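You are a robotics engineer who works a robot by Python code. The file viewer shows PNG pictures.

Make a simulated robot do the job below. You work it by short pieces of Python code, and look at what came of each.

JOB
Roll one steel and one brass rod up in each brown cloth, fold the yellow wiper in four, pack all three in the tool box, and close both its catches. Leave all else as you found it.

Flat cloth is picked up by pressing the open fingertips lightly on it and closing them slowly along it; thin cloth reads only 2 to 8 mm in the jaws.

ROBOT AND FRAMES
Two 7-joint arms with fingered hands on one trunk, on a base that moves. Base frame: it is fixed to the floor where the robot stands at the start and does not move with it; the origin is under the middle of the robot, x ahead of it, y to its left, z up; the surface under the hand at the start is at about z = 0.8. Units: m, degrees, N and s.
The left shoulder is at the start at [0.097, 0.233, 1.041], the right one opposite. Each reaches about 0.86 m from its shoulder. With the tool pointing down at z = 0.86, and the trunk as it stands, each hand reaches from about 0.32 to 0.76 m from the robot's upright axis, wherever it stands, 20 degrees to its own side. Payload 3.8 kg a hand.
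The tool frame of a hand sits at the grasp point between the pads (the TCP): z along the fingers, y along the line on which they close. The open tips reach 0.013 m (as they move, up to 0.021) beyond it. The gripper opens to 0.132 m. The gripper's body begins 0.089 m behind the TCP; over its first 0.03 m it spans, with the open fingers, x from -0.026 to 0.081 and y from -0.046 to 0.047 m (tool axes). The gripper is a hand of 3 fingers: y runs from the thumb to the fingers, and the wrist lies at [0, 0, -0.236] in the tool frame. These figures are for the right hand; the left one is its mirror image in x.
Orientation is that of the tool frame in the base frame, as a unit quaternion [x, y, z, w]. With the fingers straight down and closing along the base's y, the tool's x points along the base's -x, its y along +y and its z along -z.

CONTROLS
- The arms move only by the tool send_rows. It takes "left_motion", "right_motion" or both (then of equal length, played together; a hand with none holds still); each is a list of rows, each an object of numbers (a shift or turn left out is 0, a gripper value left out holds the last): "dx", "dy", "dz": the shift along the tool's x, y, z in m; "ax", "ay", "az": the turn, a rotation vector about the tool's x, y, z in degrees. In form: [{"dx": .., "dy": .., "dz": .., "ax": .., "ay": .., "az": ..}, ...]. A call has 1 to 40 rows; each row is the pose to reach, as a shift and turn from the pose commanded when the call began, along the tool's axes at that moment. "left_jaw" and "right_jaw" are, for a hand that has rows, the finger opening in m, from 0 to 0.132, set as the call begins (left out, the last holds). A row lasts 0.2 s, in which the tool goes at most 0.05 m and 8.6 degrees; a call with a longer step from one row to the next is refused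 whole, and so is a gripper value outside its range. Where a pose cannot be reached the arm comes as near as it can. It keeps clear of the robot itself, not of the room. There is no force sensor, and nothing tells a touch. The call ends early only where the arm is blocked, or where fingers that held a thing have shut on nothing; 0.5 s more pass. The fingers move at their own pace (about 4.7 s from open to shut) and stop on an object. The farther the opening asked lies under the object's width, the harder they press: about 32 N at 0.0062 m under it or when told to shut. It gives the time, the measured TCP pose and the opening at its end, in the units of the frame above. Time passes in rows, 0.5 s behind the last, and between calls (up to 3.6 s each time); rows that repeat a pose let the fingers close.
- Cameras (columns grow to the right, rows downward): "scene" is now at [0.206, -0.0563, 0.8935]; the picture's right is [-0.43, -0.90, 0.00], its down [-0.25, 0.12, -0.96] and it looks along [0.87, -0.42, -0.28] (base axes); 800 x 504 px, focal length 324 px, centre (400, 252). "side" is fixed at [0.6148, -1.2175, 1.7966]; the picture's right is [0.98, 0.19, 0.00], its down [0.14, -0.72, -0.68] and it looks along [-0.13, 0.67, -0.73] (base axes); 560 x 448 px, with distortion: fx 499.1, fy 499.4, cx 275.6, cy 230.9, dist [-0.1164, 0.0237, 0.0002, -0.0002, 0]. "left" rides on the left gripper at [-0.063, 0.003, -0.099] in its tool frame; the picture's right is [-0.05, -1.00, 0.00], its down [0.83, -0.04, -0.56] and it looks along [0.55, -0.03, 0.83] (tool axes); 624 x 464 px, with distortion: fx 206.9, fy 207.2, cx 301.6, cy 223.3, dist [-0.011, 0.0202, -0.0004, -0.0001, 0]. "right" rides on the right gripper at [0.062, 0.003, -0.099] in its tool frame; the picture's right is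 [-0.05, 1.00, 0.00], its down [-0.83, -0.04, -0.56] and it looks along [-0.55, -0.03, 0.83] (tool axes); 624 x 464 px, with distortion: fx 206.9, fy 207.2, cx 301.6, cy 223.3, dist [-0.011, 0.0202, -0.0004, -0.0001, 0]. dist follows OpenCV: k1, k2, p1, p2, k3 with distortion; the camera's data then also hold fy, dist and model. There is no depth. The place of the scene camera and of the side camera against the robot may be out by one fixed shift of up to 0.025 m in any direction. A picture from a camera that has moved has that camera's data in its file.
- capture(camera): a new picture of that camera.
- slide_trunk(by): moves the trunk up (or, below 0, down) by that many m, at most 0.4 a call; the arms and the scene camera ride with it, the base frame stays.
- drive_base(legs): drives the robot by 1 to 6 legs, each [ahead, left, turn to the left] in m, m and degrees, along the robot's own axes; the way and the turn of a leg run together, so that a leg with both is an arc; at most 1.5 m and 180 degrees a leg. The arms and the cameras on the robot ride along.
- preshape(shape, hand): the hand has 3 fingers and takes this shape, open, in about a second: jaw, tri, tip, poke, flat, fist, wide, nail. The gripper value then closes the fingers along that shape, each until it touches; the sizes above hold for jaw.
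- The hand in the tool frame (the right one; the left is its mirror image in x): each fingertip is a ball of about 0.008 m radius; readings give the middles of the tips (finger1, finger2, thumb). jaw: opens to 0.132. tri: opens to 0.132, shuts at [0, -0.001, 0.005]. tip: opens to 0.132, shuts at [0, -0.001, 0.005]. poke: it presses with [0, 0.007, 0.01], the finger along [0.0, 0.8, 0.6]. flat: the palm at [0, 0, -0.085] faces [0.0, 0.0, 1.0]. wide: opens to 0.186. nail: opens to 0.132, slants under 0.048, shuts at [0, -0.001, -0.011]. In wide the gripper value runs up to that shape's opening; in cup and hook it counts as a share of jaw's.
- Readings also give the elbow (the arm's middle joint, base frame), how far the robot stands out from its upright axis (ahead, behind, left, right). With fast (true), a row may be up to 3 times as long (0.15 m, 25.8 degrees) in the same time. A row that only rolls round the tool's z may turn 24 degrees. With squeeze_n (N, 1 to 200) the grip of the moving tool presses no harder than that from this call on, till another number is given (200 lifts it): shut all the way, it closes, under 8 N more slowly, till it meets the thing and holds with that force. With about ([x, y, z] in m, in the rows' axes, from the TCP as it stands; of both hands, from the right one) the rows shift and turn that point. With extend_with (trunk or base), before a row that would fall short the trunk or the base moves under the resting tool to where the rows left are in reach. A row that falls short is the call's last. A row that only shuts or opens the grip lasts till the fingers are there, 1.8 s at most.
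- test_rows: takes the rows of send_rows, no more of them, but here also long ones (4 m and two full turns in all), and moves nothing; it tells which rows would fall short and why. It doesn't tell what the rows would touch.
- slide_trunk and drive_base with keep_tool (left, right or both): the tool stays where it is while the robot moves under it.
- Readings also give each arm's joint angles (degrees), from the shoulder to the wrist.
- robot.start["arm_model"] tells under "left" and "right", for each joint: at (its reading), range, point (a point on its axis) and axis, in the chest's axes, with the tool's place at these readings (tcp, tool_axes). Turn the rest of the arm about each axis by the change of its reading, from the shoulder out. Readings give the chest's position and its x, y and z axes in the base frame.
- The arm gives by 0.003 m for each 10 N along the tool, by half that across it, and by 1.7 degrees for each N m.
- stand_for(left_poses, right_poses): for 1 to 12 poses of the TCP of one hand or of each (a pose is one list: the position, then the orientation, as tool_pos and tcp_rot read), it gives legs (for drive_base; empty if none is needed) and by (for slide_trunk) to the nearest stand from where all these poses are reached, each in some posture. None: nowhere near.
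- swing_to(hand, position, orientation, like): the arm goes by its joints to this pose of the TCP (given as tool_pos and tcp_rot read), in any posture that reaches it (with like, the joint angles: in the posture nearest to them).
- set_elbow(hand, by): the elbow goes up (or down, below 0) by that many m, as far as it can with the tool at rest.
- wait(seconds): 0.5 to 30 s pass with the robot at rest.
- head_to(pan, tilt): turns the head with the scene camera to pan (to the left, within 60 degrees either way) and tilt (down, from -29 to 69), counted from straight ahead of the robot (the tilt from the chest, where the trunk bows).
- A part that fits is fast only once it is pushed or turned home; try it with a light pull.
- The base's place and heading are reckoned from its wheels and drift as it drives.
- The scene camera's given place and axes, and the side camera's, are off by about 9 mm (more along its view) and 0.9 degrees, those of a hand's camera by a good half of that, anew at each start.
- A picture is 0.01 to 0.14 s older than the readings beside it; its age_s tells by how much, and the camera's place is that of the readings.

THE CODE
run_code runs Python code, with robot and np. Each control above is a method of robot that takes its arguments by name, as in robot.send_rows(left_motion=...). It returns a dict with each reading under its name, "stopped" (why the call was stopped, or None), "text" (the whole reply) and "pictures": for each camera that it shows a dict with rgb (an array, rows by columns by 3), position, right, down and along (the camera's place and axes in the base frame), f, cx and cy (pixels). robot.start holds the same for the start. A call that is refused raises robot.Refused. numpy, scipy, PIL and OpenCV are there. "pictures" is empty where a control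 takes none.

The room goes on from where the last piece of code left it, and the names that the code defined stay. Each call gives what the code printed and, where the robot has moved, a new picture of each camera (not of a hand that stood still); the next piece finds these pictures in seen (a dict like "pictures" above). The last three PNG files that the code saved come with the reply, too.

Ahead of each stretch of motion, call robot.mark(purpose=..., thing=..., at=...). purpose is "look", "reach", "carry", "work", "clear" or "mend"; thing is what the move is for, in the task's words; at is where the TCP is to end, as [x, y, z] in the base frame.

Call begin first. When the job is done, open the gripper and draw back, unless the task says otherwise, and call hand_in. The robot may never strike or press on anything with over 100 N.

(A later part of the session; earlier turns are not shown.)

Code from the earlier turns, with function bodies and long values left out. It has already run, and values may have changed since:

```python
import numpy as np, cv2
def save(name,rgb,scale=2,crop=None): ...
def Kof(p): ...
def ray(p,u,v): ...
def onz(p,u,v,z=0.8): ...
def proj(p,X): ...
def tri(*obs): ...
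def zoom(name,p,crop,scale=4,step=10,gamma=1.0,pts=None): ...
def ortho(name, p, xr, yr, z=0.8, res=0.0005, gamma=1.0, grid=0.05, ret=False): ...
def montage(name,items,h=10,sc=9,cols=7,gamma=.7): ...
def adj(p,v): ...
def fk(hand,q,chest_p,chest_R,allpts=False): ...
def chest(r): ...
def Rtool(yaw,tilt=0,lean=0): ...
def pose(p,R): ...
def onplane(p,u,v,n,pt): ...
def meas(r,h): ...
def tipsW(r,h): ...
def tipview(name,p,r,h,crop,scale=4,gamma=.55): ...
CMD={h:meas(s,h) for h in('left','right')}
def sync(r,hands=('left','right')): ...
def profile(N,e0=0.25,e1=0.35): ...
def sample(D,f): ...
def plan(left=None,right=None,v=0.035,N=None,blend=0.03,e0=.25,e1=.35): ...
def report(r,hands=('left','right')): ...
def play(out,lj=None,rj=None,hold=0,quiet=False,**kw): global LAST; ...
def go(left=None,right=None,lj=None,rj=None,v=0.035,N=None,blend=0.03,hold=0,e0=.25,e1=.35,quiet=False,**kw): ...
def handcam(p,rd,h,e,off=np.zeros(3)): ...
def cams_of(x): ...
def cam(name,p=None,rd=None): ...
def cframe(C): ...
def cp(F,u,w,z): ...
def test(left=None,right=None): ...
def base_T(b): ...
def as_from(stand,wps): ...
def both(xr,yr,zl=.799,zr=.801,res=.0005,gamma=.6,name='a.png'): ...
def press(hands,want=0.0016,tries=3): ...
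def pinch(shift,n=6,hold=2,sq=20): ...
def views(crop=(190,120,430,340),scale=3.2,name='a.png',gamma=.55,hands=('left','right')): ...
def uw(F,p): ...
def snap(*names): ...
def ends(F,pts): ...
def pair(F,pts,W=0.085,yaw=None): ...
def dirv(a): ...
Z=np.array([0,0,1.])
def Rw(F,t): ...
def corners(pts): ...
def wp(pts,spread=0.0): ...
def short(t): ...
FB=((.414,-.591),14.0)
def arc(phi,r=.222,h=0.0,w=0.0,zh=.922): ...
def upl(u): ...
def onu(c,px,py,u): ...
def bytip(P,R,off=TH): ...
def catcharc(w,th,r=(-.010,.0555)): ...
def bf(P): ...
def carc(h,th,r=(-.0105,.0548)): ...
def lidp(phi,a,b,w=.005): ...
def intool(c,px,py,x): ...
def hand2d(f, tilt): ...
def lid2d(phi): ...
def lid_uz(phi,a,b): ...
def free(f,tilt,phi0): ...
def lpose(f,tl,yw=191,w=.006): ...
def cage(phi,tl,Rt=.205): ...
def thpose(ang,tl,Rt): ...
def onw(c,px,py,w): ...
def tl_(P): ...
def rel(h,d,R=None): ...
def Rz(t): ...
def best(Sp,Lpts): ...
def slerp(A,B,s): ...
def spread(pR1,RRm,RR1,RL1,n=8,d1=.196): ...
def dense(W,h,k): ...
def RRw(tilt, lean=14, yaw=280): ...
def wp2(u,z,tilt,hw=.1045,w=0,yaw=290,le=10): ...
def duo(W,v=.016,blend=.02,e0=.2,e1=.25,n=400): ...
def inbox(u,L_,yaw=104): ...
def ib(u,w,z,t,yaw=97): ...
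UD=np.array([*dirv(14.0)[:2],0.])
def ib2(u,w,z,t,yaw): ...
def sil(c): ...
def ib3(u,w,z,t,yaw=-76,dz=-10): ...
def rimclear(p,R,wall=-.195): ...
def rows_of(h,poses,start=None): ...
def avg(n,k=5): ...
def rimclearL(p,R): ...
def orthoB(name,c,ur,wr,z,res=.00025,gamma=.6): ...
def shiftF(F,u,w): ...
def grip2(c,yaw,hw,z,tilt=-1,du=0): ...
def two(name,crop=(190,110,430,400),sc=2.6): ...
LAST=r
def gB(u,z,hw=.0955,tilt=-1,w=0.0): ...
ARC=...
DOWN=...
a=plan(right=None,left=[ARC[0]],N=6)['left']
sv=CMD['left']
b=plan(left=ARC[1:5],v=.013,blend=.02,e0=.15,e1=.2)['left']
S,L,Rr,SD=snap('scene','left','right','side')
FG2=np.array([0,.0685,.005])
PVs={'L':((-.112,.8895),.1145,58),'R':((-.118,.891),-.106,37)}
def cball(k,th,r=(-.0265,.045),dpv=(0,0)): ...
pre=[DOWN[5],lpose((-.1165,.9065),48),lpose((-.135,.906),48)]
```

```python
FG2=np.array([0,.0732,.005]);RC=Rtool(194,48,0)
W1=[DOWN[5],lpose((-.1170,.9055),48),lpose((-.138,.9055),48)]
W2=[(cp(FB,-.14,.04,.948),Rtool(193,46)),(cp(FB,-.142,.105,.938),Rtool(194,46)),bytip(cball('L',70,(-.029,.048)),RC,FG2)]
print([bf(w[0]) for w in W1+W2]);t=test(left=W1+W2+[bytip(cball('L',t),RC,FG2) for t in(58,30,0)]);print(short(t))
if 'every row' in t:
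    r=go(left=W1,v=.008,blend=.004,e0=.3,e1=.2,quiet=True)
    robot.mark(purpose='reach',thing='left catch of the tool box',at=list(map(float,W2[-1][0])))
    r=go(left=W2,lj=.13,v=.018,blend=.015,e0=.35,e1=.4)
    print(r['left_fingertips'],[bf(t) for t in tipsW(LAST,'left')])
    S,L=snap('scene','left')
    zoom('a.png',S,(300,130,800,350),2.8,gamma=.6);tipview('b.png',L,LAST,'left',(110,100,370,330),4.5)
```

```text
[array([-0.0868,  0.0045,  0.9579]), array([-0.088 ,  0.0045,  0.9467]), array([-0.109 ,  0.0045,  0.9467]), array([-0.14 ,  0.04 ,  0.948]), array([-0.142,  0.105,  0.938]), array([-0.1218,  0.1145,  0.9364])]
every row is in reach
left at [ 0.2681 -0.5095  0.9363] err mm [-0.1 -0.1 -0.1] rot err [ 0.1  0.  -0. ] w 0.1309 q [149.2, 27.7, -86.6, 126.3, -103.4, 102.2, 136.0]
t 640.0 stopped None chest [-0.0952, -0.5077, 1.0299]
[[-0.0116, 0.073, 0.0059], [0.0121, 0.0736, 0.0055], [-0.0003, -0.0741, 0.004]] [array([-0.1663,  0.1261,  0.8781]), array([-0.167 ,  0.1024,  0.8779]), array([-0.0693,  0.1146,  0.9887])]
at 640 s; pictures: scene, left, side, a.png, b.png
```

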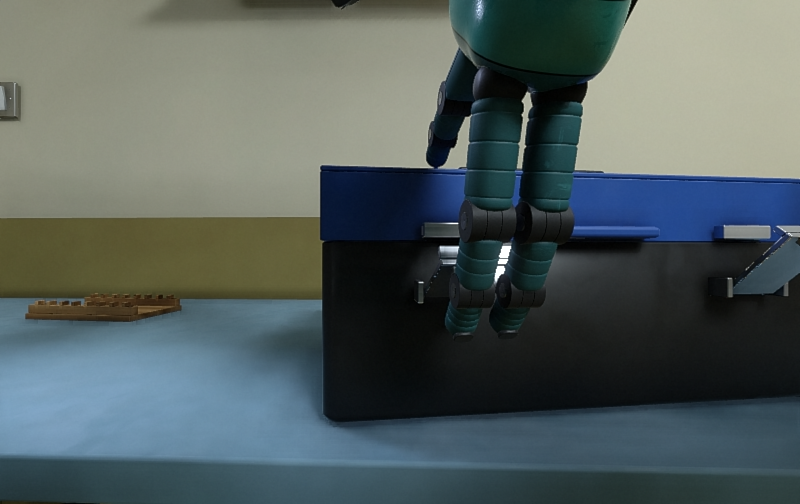

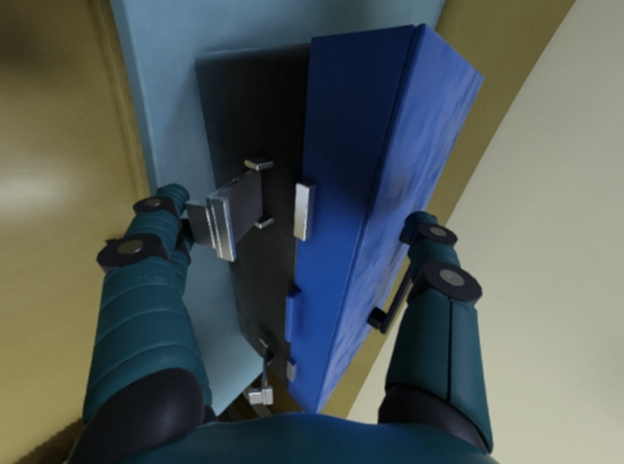

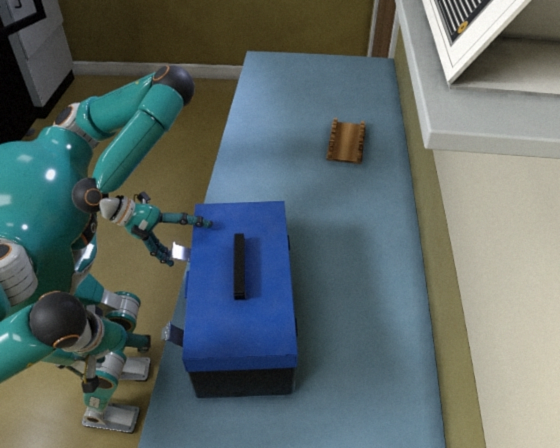

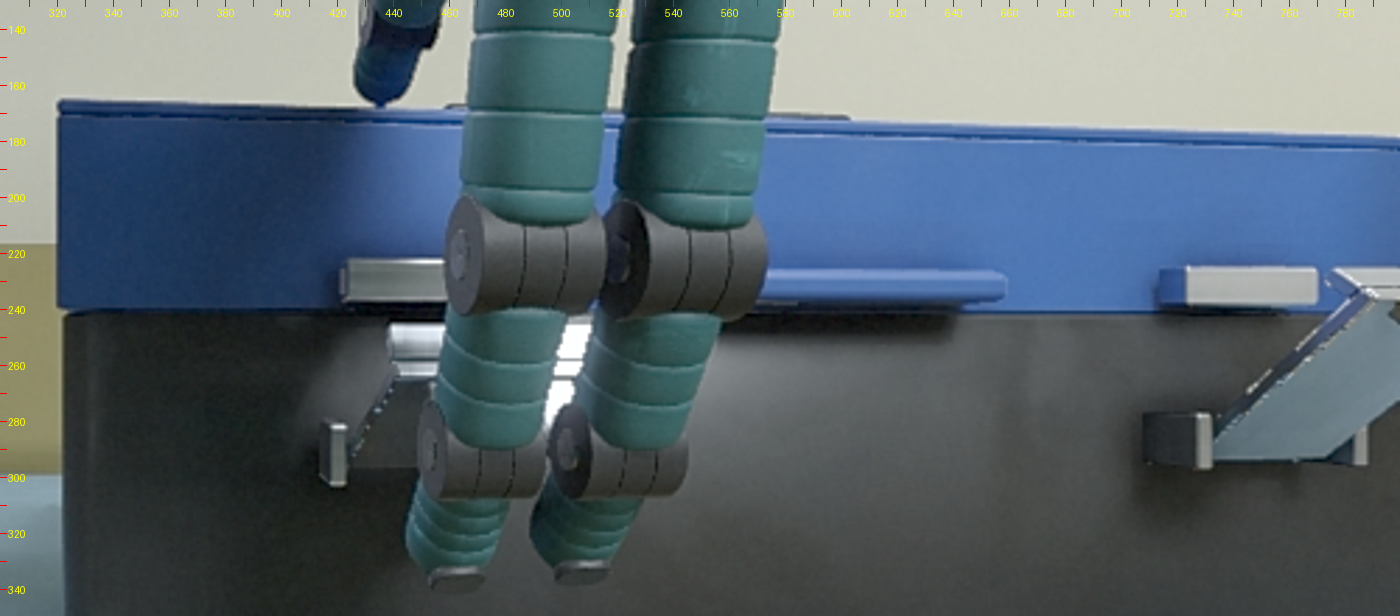

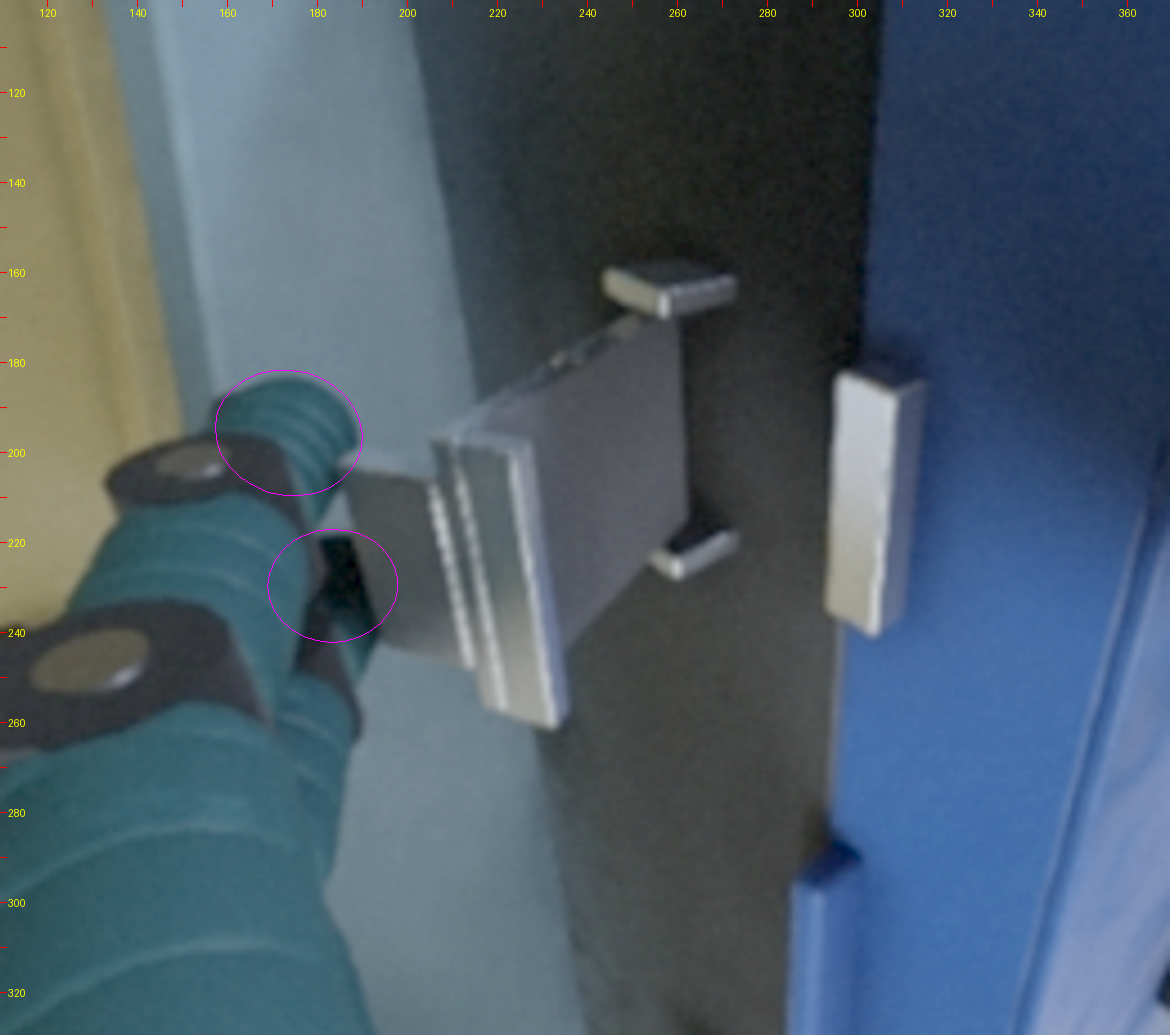

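```python
for nm,q,w in(('tab edge L',(186,202),.1285),('tab edge R',(193.5,242),.1005),('tab root L',(205,206),.1285),('plate top L',(207,196),.1325),('hook in L',(226,198),.1325),('plate foot L',(260,171),.1325),('plate foot R',(262,214),.0965),('bracket L out top',(257,169),.135),('keeper L out low',(296,183),.1325),('keeper L out top',(308,188),.1325),('keeper R top',(304,240),.0965)):
    print(nm,onw(L,*q,w))
# stereo with the scene camera for the depth
for nm,s,q in(('keeper L top',(422.5,222),(308,188)),('hook L',(439,246),(226,198)),('bracketL',(421,281),(257,169))):
    X,e=tri((S,s[0]+4,s[1]+8),(L,*q));print(nm,bf(X),e)
print(proj(S,tipsW(LAST,'left')))
```

```text
tab edge L [-0.1664  0.1285  0.8946]
tab edge R [-0.1678  0.1005  0.8916]
tab root L [-0.1614  0.1285  0.9052]
plate top L [-0.1585  0.1325  0.9033]
hook in L [-0.1527  0.1325  0.9118]
plate foot L [-0.1146  0.1325  0.8922]
plate foot R [-0.1134  0.0965  0.8896]
bracket L out top [-0.1179  0.135   0.8934]
keeper L out low [-0.1114  0.1325  0.9227]
keeper L out top [-0.1116  0.1325  0.9325]
keeper R top [-0.1146  0.0965  0.9347]
keeper L top [-0.1124  0.1358  0.9327] [0.0027, 0.0027]
hook L [-0.1552  0.1371  0.9168] [0.0017, 0.0017]
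bracketL [-0.1183  0.1381  0.8938] [0.0027, 0.0027]
[[473.1254 329.0725]
 [517.7665 328.2601]
 [443.8833 162.8216]]
at 640 s; pictures: none, as the robot has not moved
```

```python
PVs['L']=((-.114,.8905),.116,62)
ths=(66,61,54,46,38,30,22,15,9,4,1,0)
W=[bytip(cball('L',t,(-.0268,.046)),RC,FG2) for t in ths]
robot.mark(purpose='work',thing='left catch of the tool box',at=list(map(float,W[-1][0])))
r=play({'left':W})
print(r['left_fingertips'],[bf(t) for t in tipsW(LAST,'left')])
S,L=snap('scene','left')
zoom('a.png',S,(300,130,800,350),2.8,gamma=.6);tipview('b.png',L,LAST,'left',(130,100,330,300),5.5)
```

```text
left at [ 0.2923 -0.5016  0.9941] err mm [-0.9 -0.  -0.1] rot err [0.2 0.  0.1] w 0.1315 q [151.8, 34.0, -82.2, 121.9, -100.4, 102.5, 125.0]
t 642.9 stopped None chest [-0.0953, -0.5077, 1.0299]
[[-0.0116, 0.073, 0.0043], [0.0118, 0.0731, 0.0064], [-0.0003, -0.0741, 0.004]] [array([-0.1421,  0.1279,  0.937 ]), array([-0.1405,  0.1045,  0.9354]), array([-0.0439,  0.1164,  1.0465])]
at 643 s; pictures: scene, left, side, a.png, b.png
```

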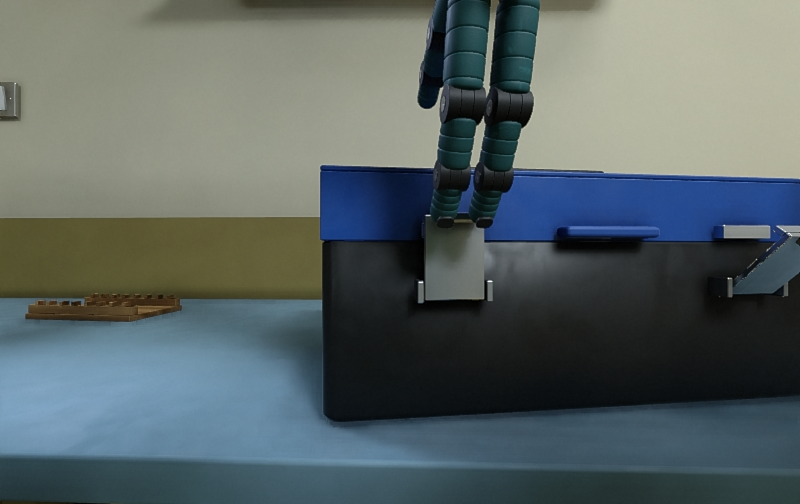

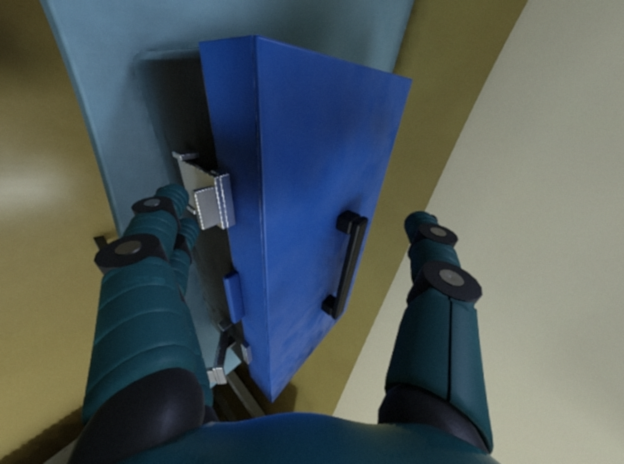

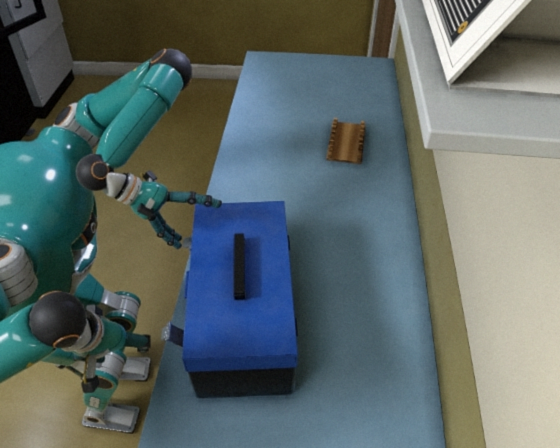

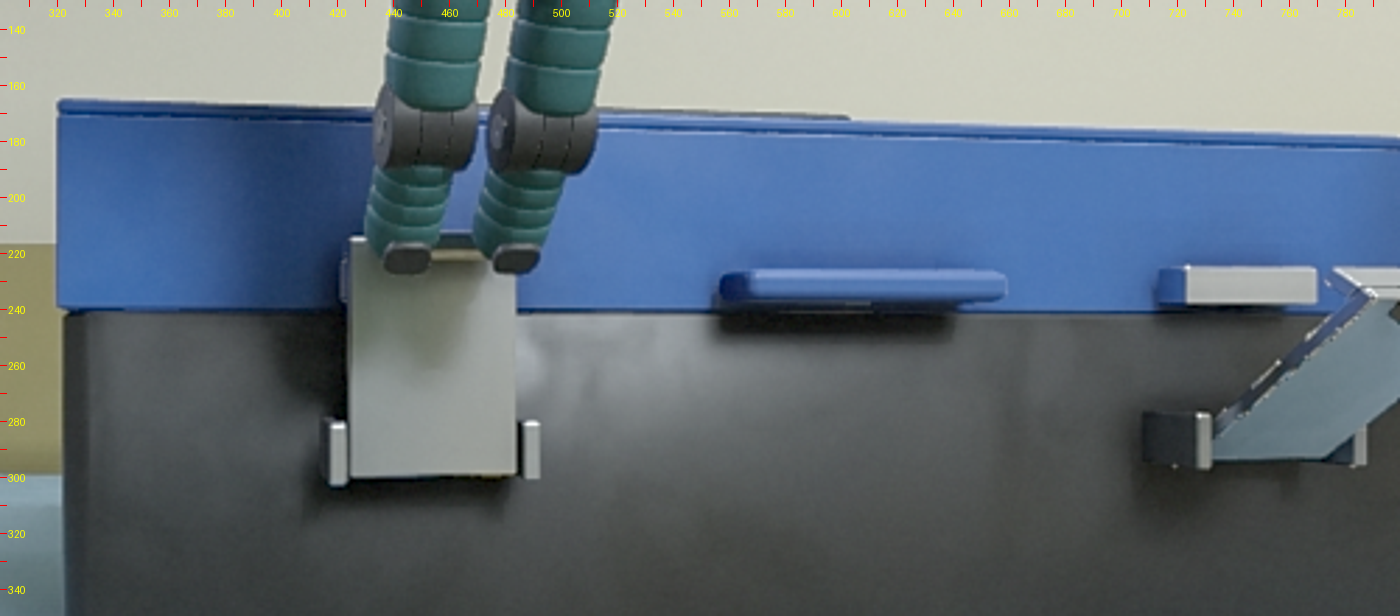

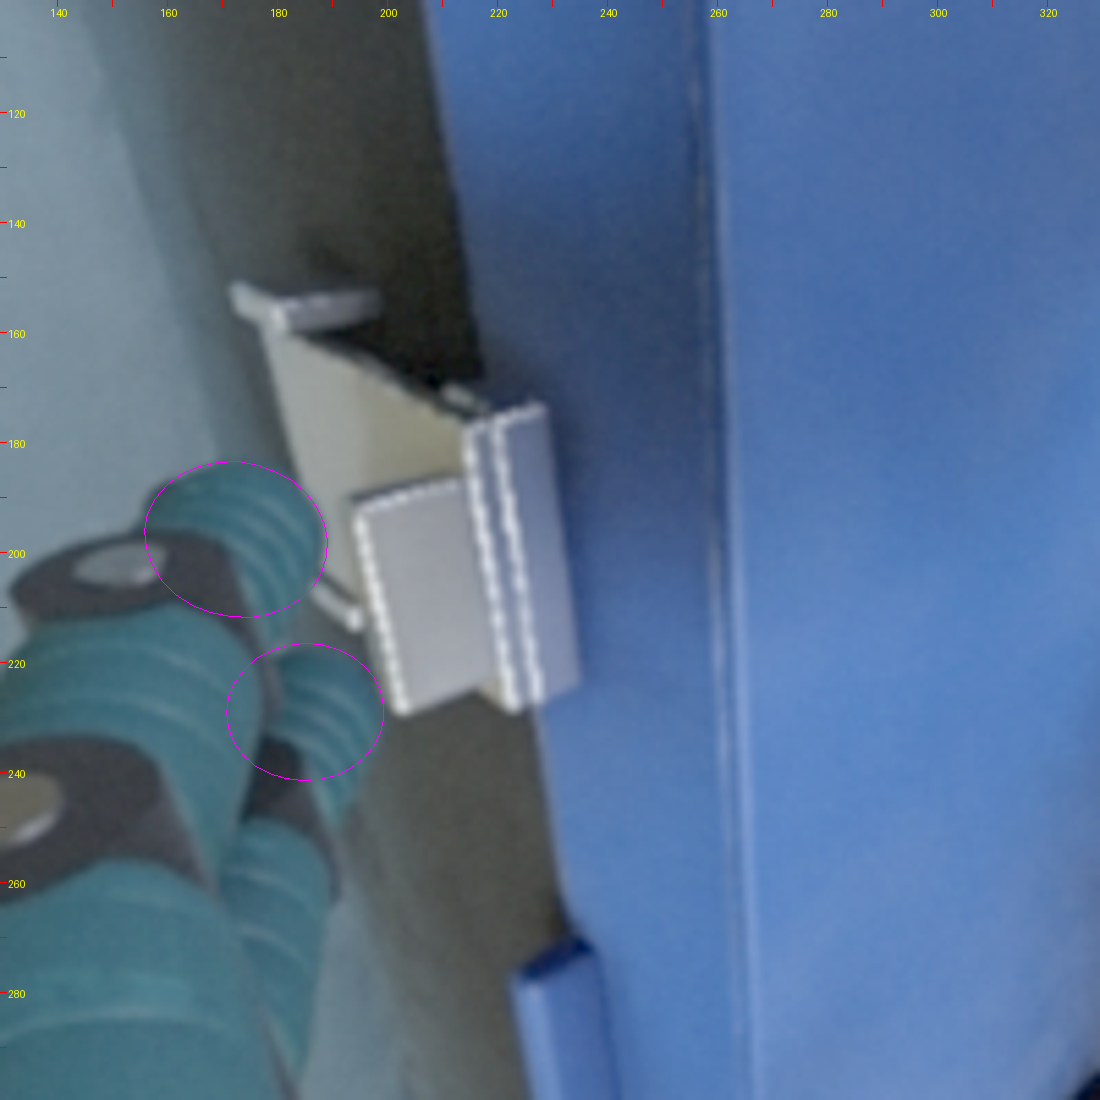

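```python
def catchL(L): return [onw(L,*q,w) for q,w in(((194.5,192),.1305),((202.5,229),.1025),((214.5,177),.1345),((228.5,173),.1345))]
print(catchL(L));S0=S
pc=CMD['left'][0].copy()
r=play({'left':[(pc+d*UD,RC) for d in(.002,.004,.0055)]})
print(r['left_fingertips'],[bf(t) for t in tipsW(LAST,'left')])
S,L=snap('scene','left')
tipview('b.png',L,LAST,'left',(130,100,330,300),5.5)
A_=np.asarray(S0['rgb']).astype(np.float32).mean(2);B_=np.asarray(S['rgb']).astype(np.float32).mean(2)
for nm,(x0,y0,x1,y1) in(('wall',(0,60,200,330)),('box left',(300,150,400,440)),('plate',(410,232,500,310)),('lip',(545,215,670,255))):
    print(nm,np.round(cv2.phaseCorrelate(A_[y0:y1,x0:x1],B_[y0:y1,x0:x1])[0],2))
zoom('a.png',S,(400,190,520,320),8,gamma=.6)
```

```text
[array([-0.1322,  0.1305,  0.9433]), array([-0.132 ,  0.1025,  0.9399]), array([-0.1169,  0.1345,  0.9396]), array([-0.1068,  0.1345,  0.9391])]
left at [ 0.2974 -0.5007  0.9943] err mm [-1.2 -0.5  0.1] rot err [0.1 0.3 0. ] w 0.1309 q [151.5, 34.4, -82.4, 121.3, -100.8, 102.1, 123.9]
t 643.9 stopped None chest [-0.0955, -0.5077, 1.0299]
[[-0.0125, 0.0736, 0.006], [0.0109, 0.0738, 0.0053], [-0.0003, -0.0741, 0.004]] [array([-0.1363,  0.1285,  0.9358]), array([-0.1369,  0.1051,  0.936 ]), array([-0.0385,  0.116 ,  1.0465])]
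wall [-0.02 -0.  ]
box left [0.01 0.08]
plate [-0.04  0.11]
lip [0.49 0.16]
at 644 s; pictures: scene, left, side, b.png, a.png
```

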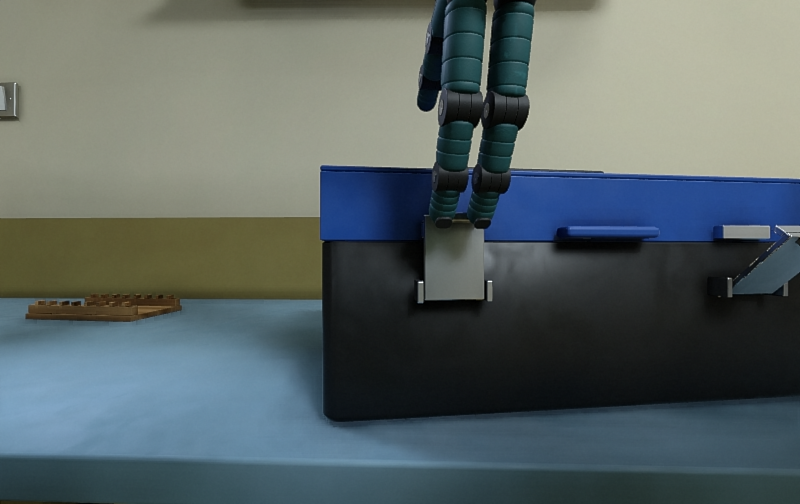

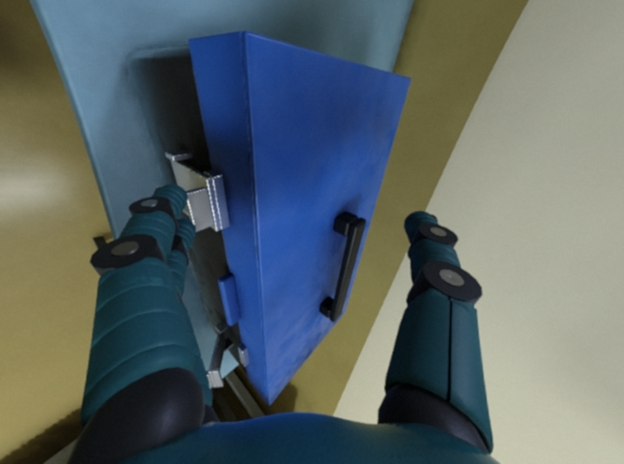

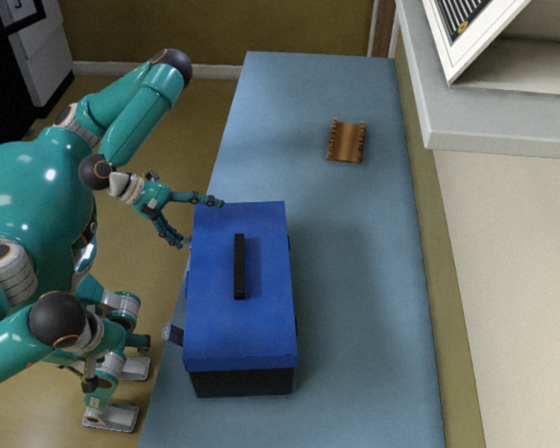

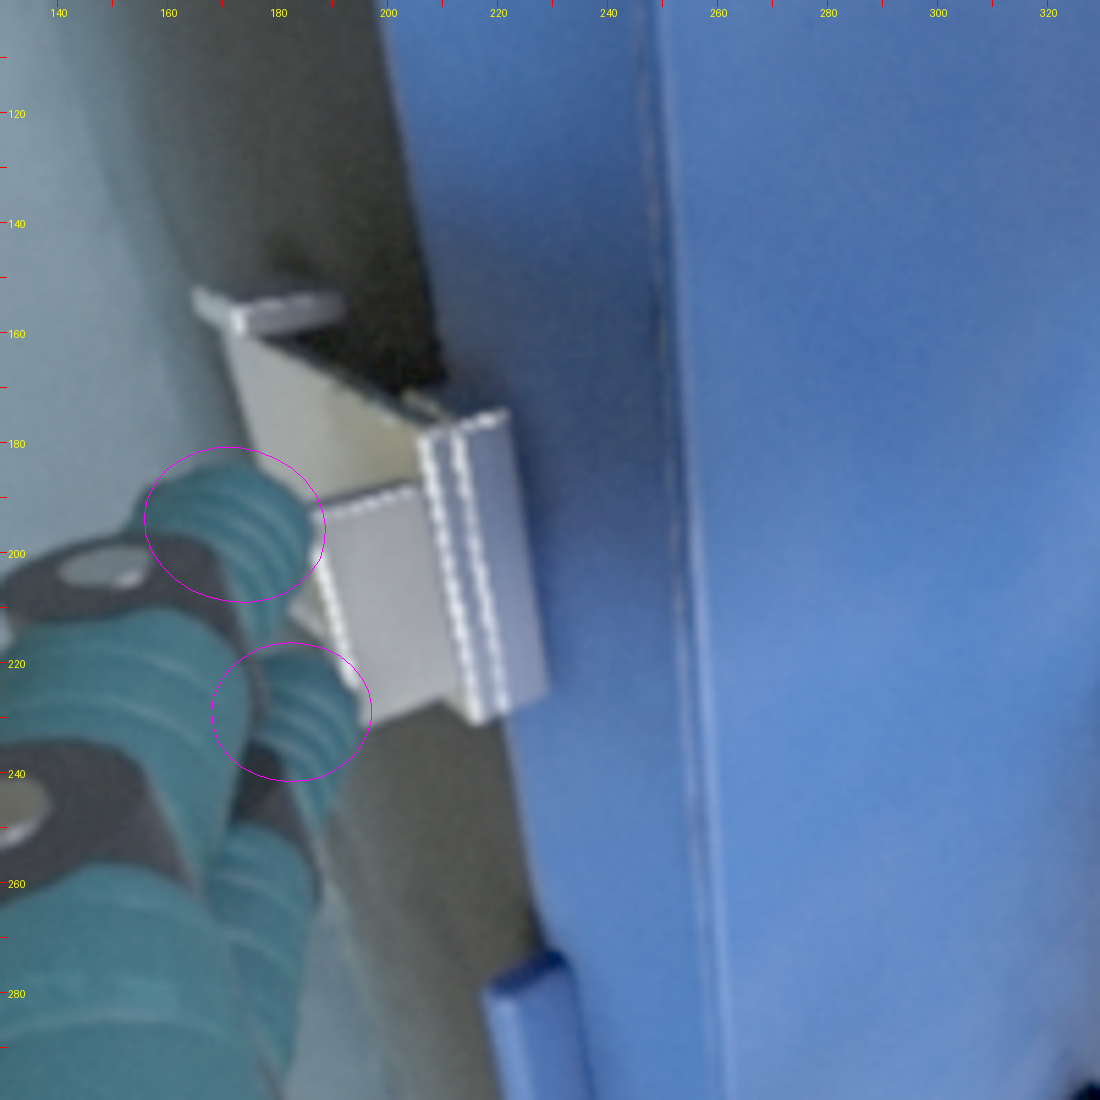

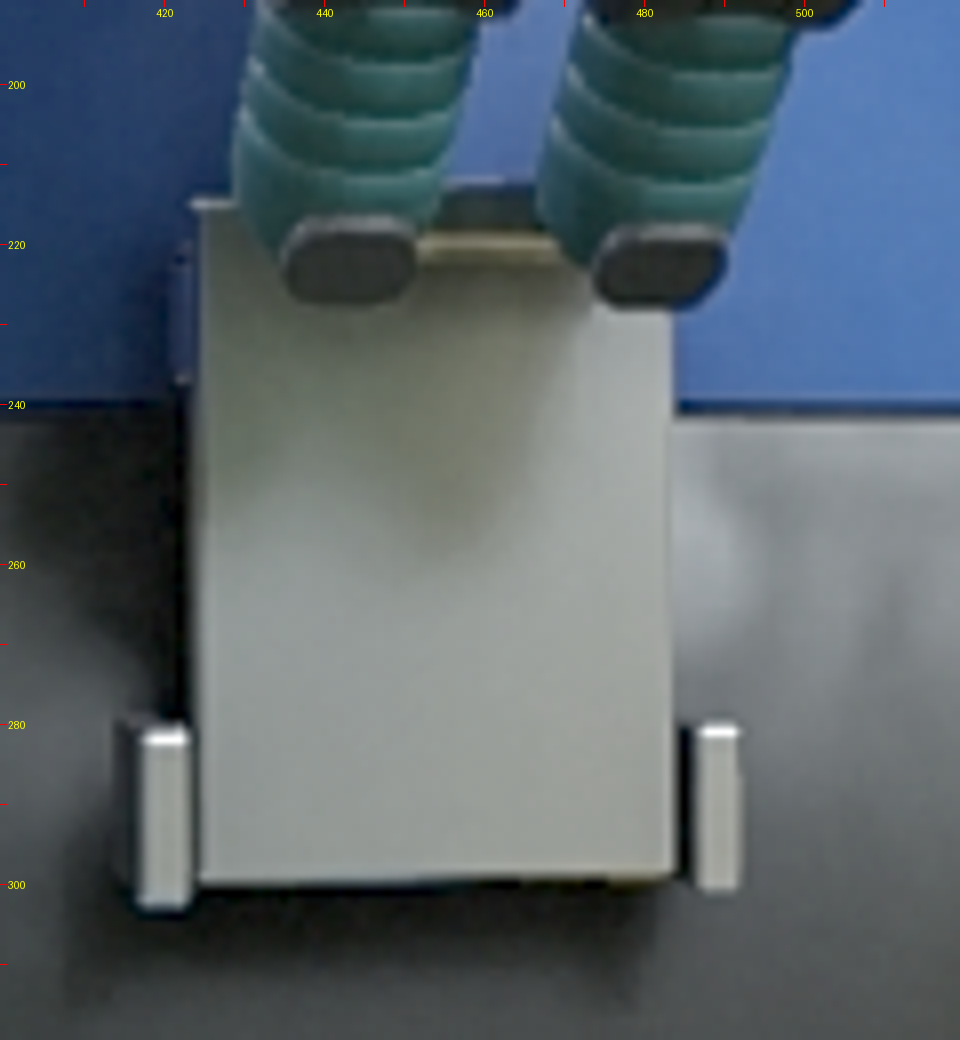

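```python
LREST=[(CMD['left'][0]-.025*UD+.012*Z,Rtool(194,44)),(cp(FB,-.15,.20,1.03),Rtool(192,28)),(cp(FB,-.16,.30,1.02),Rtool(190,12))]
print(short(test(left=LREST)))
for tl,ln in((40,0),(38,0),(37,0),(38,-6),(40,-10)):
    R=Rtool(194,tl,ln)
    ws=[(cp(FB,-.17,-.135,.985),Rtool(194,26,-8)),bytip(cball('R',50,(-.030,.049)),R,FG2)]+[bytip(cball('R',t),R,FG2) for t in(37,20,0)]
    print(tl,ln,bf(ws[1][0]+R@np.array([0,-.074,.004])),short(test(right=ws))[:150])
```

```text
every row is in reach
40 0 [-0.0627 -0.106   0.9949] right hand would fall short: row 2 (row 2: joint 4 at its end (1 is at the shoulder); short by 0.029 m and 7.0 degrees; another posture of the arm rea
38 0 [-0.0594 -0.106   0.9909] every row is in reach
37 0 [-0.0579 -0.106   0.9889] every row is in reach
38 -6 [-0.0594 -0.1061  0.9909] every row is in reach
40 -10 [-0.0627 -0.1062  0.9949] every row is in reach
at 644 s; pictures: scene, side
```

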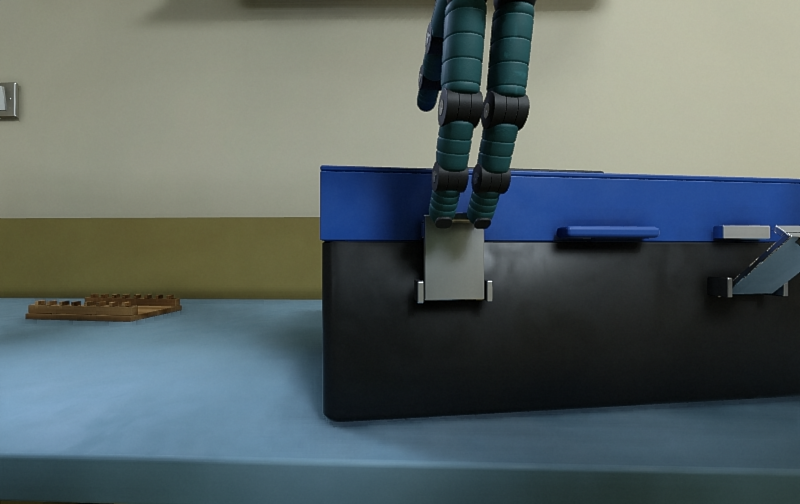

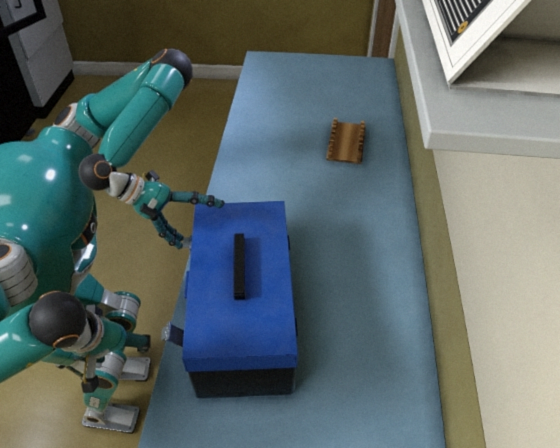

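```python
RC2=Rtool(194,37,0)
ws=[(cp(FB,-.17,-.135,.985),Rtool(194,26,-8)),bytip(cball('R',50,(-.030,.049)),RC2,FG2)]
robot.mark(purpose='reach',thing='right catch of the tool box',at=list(map(float,ws[-1][0])))
r=go(left=LREST,right=ws,rj=.13,v=.03,N=16,blend=.02,e0=.35,e1=.45)
print(r['right_fingertips'],[bf(t) for t in tipsW(LAST,'right')])
S,Rr=snap('scene','right')
tipview('b.png',Rr,LAST,'right',(280,110,500,320),5)
zoom('a.png',S,(380,180,800,340),3.2,gamma=.6)
```

```text
left at [ 0.186  -0.3387  1.0196] err mm [-0.2 -0.1 -0.4] rot err [0.1 0.  0.2] w 0.1315 q [141.5, 73.4, -61.2, 132.1, -59.9, 100.6, 98.7]
right at [ 0.3238 -0.723   0.9482] err mm [-0.  -0.3  0.6] rot err [0.1 0.  0.2] w 0.129 q [51.2, 130.9, -5.5, 143.8, 91.4, -48.0, -116.3]
t 647.7 stopped None chest [-0.0955, -0.5076, 1.0308]
[[0.0122, 0.0735, 0.0044], [-0.012, 0.0732, 0.0046], [-0.0005, -0.0741, 0.0041]] [array([-0.1755, -0.1185,  0.9004]), array([-0.1752, -0.0943,  0.9005]), array([-0.0578, -0.1057,  0.9895])]
at 648 s; pictures: scene, right, left, side, b.png, a.png
```

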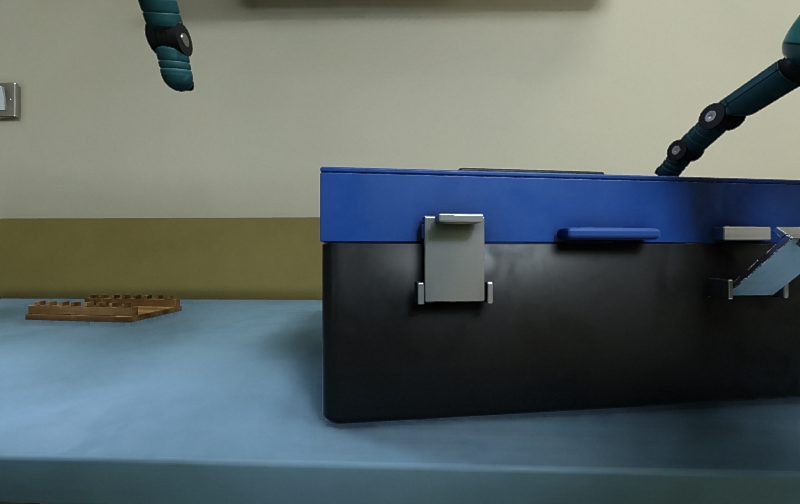

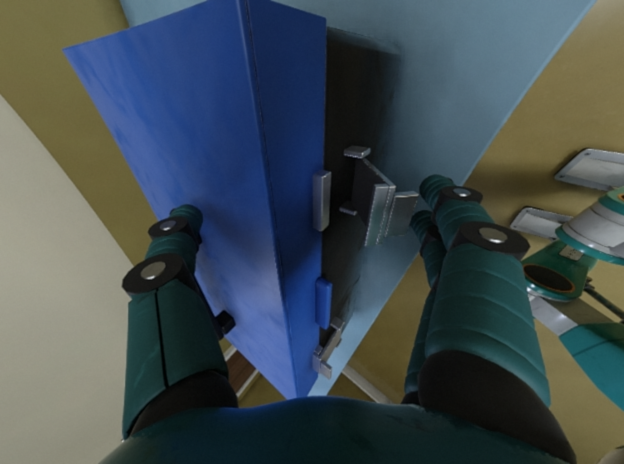

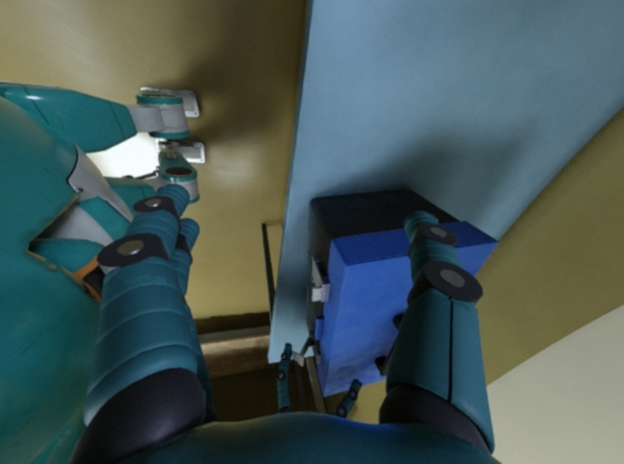

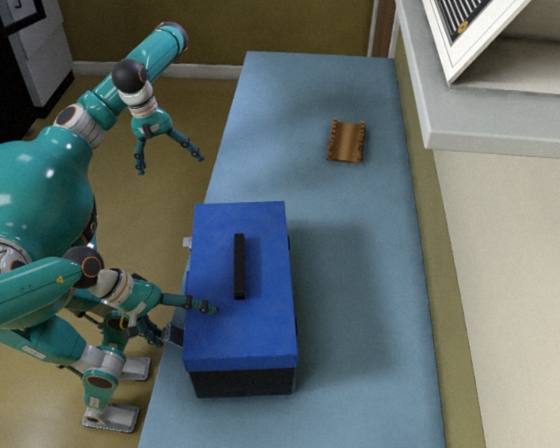

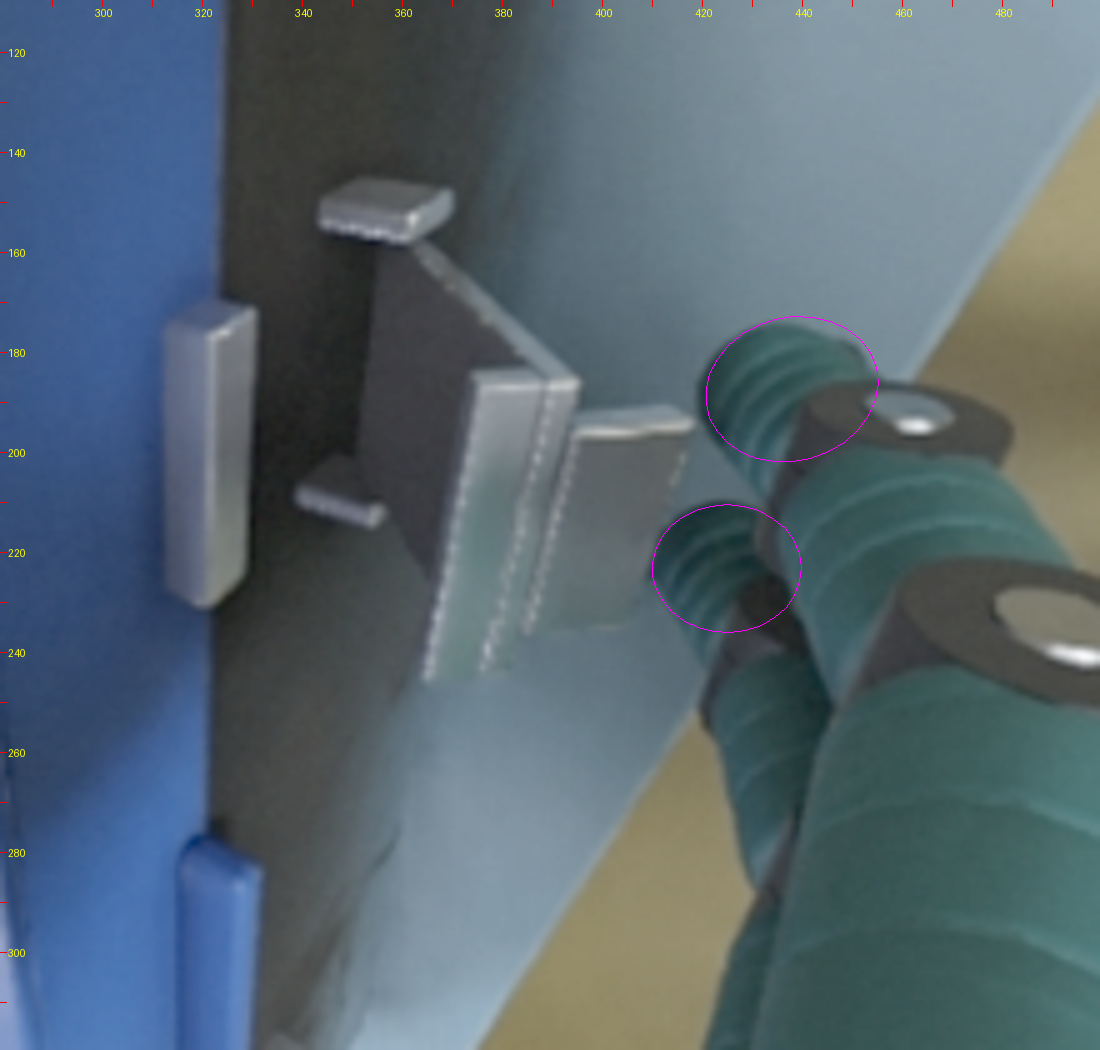

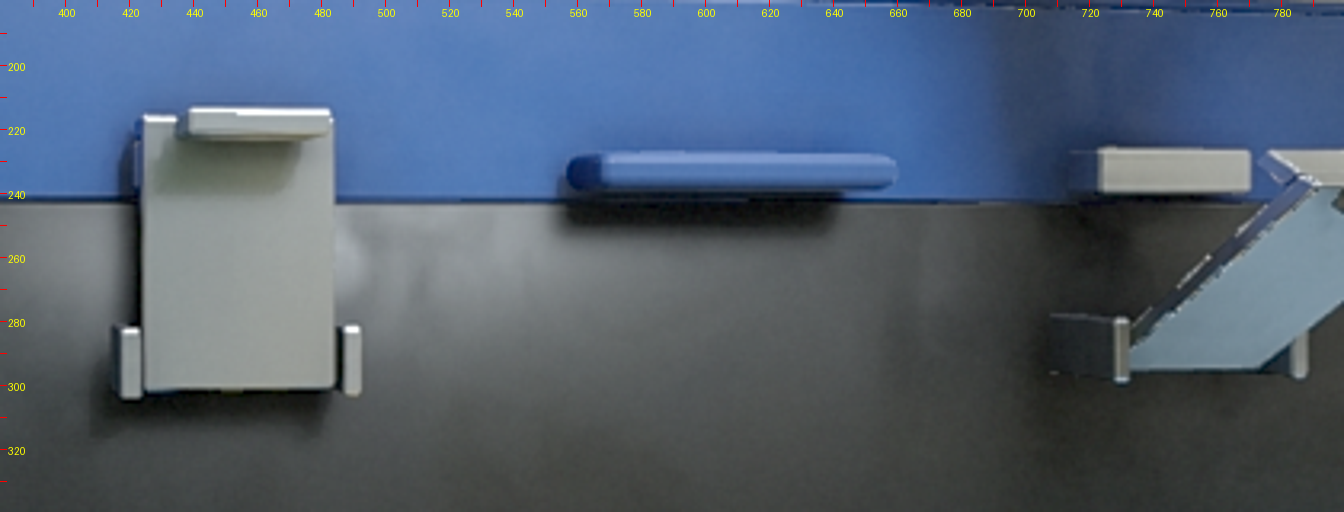

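```python
for wc in(-.106,-.103):
    print(wc)
    for nm,q,dw in(('tab edge R',(418,194),-.014),('tab edge L',(405,234.5),.014),('plate top R',(395,186),-.018),('hook R',(374,184.5),-.018),('hook L',(365,246),.018),('bracket R out top',(361.5,156),-.0215),('bracket L out top',(355,213),.0215),('keeper R top',(321,176),-.018),('keeper L top',(320.5,230),.018)):
        print('  ',nm,onw(Rr,*q,wc+dw))
```

```text
-0.106
   tab edge R [-0.169  -0.12    0.9171]
   tab edge L [-0.1681 -0.092   0.9153]
   plate top R [-0.1581 -0.124   0.9222]
   hook R [-0.1483 -0.124   0.9256]
   hook L [-0.1511 -0.088   0.9336]
   bracket R out top [-0.1265 -0.1275  0.8928]
   bracket L out top [-0.1278 -0.0845  0.8968]
   keeper R top [-0.1171 -0.124   0.9293]
   keeper L top [-0.1199 -0.088   0.9344]
-0.103
   tab edge R [-0.1682 -0.117   0.9105]
   tab edge L [-0.1676 -0.089   0.9109]
   plate top R [-0.1566 -0.121   0.9153]
   hook R [-0.1462 -0.121   0.919 ]
   hook L [-0.15   -0.085   0.9301]
   bracket R out top [-0.1227 -0.1245  0.8833]
   bracket L out top [-0.1259 -0.0815  0.8922]
   keeper R top [-0.113  -0.121   0.9229]
   keeper L top [-0.1177 -0.085   0.9309]
at 648 s; pictures: none, as the robot has not moved
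```

```python
PVs['R']=((-.122,.8915),-.1065,39)
W=[bytip(cball('R',t,(-.0268,.046)),RC2,FG2) for t in(45,39,32,25,18,11,5,1)]
pe=bytip(cball('R',0,(-.0268,.046)),RC2,FG2)[0]
W+=[(pe+d*UD,RC2) for d in(.002,.004,.005)]
robot.mark(purpose='work',thing='right catch of the tool box',at=list(map(float,W[-1][0])))
S0=S
r=play({'right':W})
print(r['right_fingertips'],[bf(t) for t in tipsW(LAST,'right')])
S,Rr=snap('scene','right')
tipview('b.png',Rr,LAST,'right',(310,110,500,300),5.5)
zoom('a.png',S,(660,170,800,320),7,gamma=.6)
```

```text
right at [ 0.353  -0.7163  0.9858] err mm [-1.  -0.6  0.3] rot err [0.1 0.1 0.1] w 0.1292 q [42.5, 133.0, 6.1, 134.0, 100.9, -49.6, -124.4]
t 650.4 stopped None chest [-0.0957, -0.5077, 1.0308]
[[0.0123, 0.0732, 0.0036], [-0.0127, 0.0727, 0.005], [-0.0005, -0.0741, 0.0041]] [array([-0.1459, -0.1191,  0.939 ]), array([-0.1447, -0.0941,  0.9382]), array([-0.0278, -0.1063,  1.027 ])]
at 650 s; pictures: scene, right, side, b.png, a.png
```

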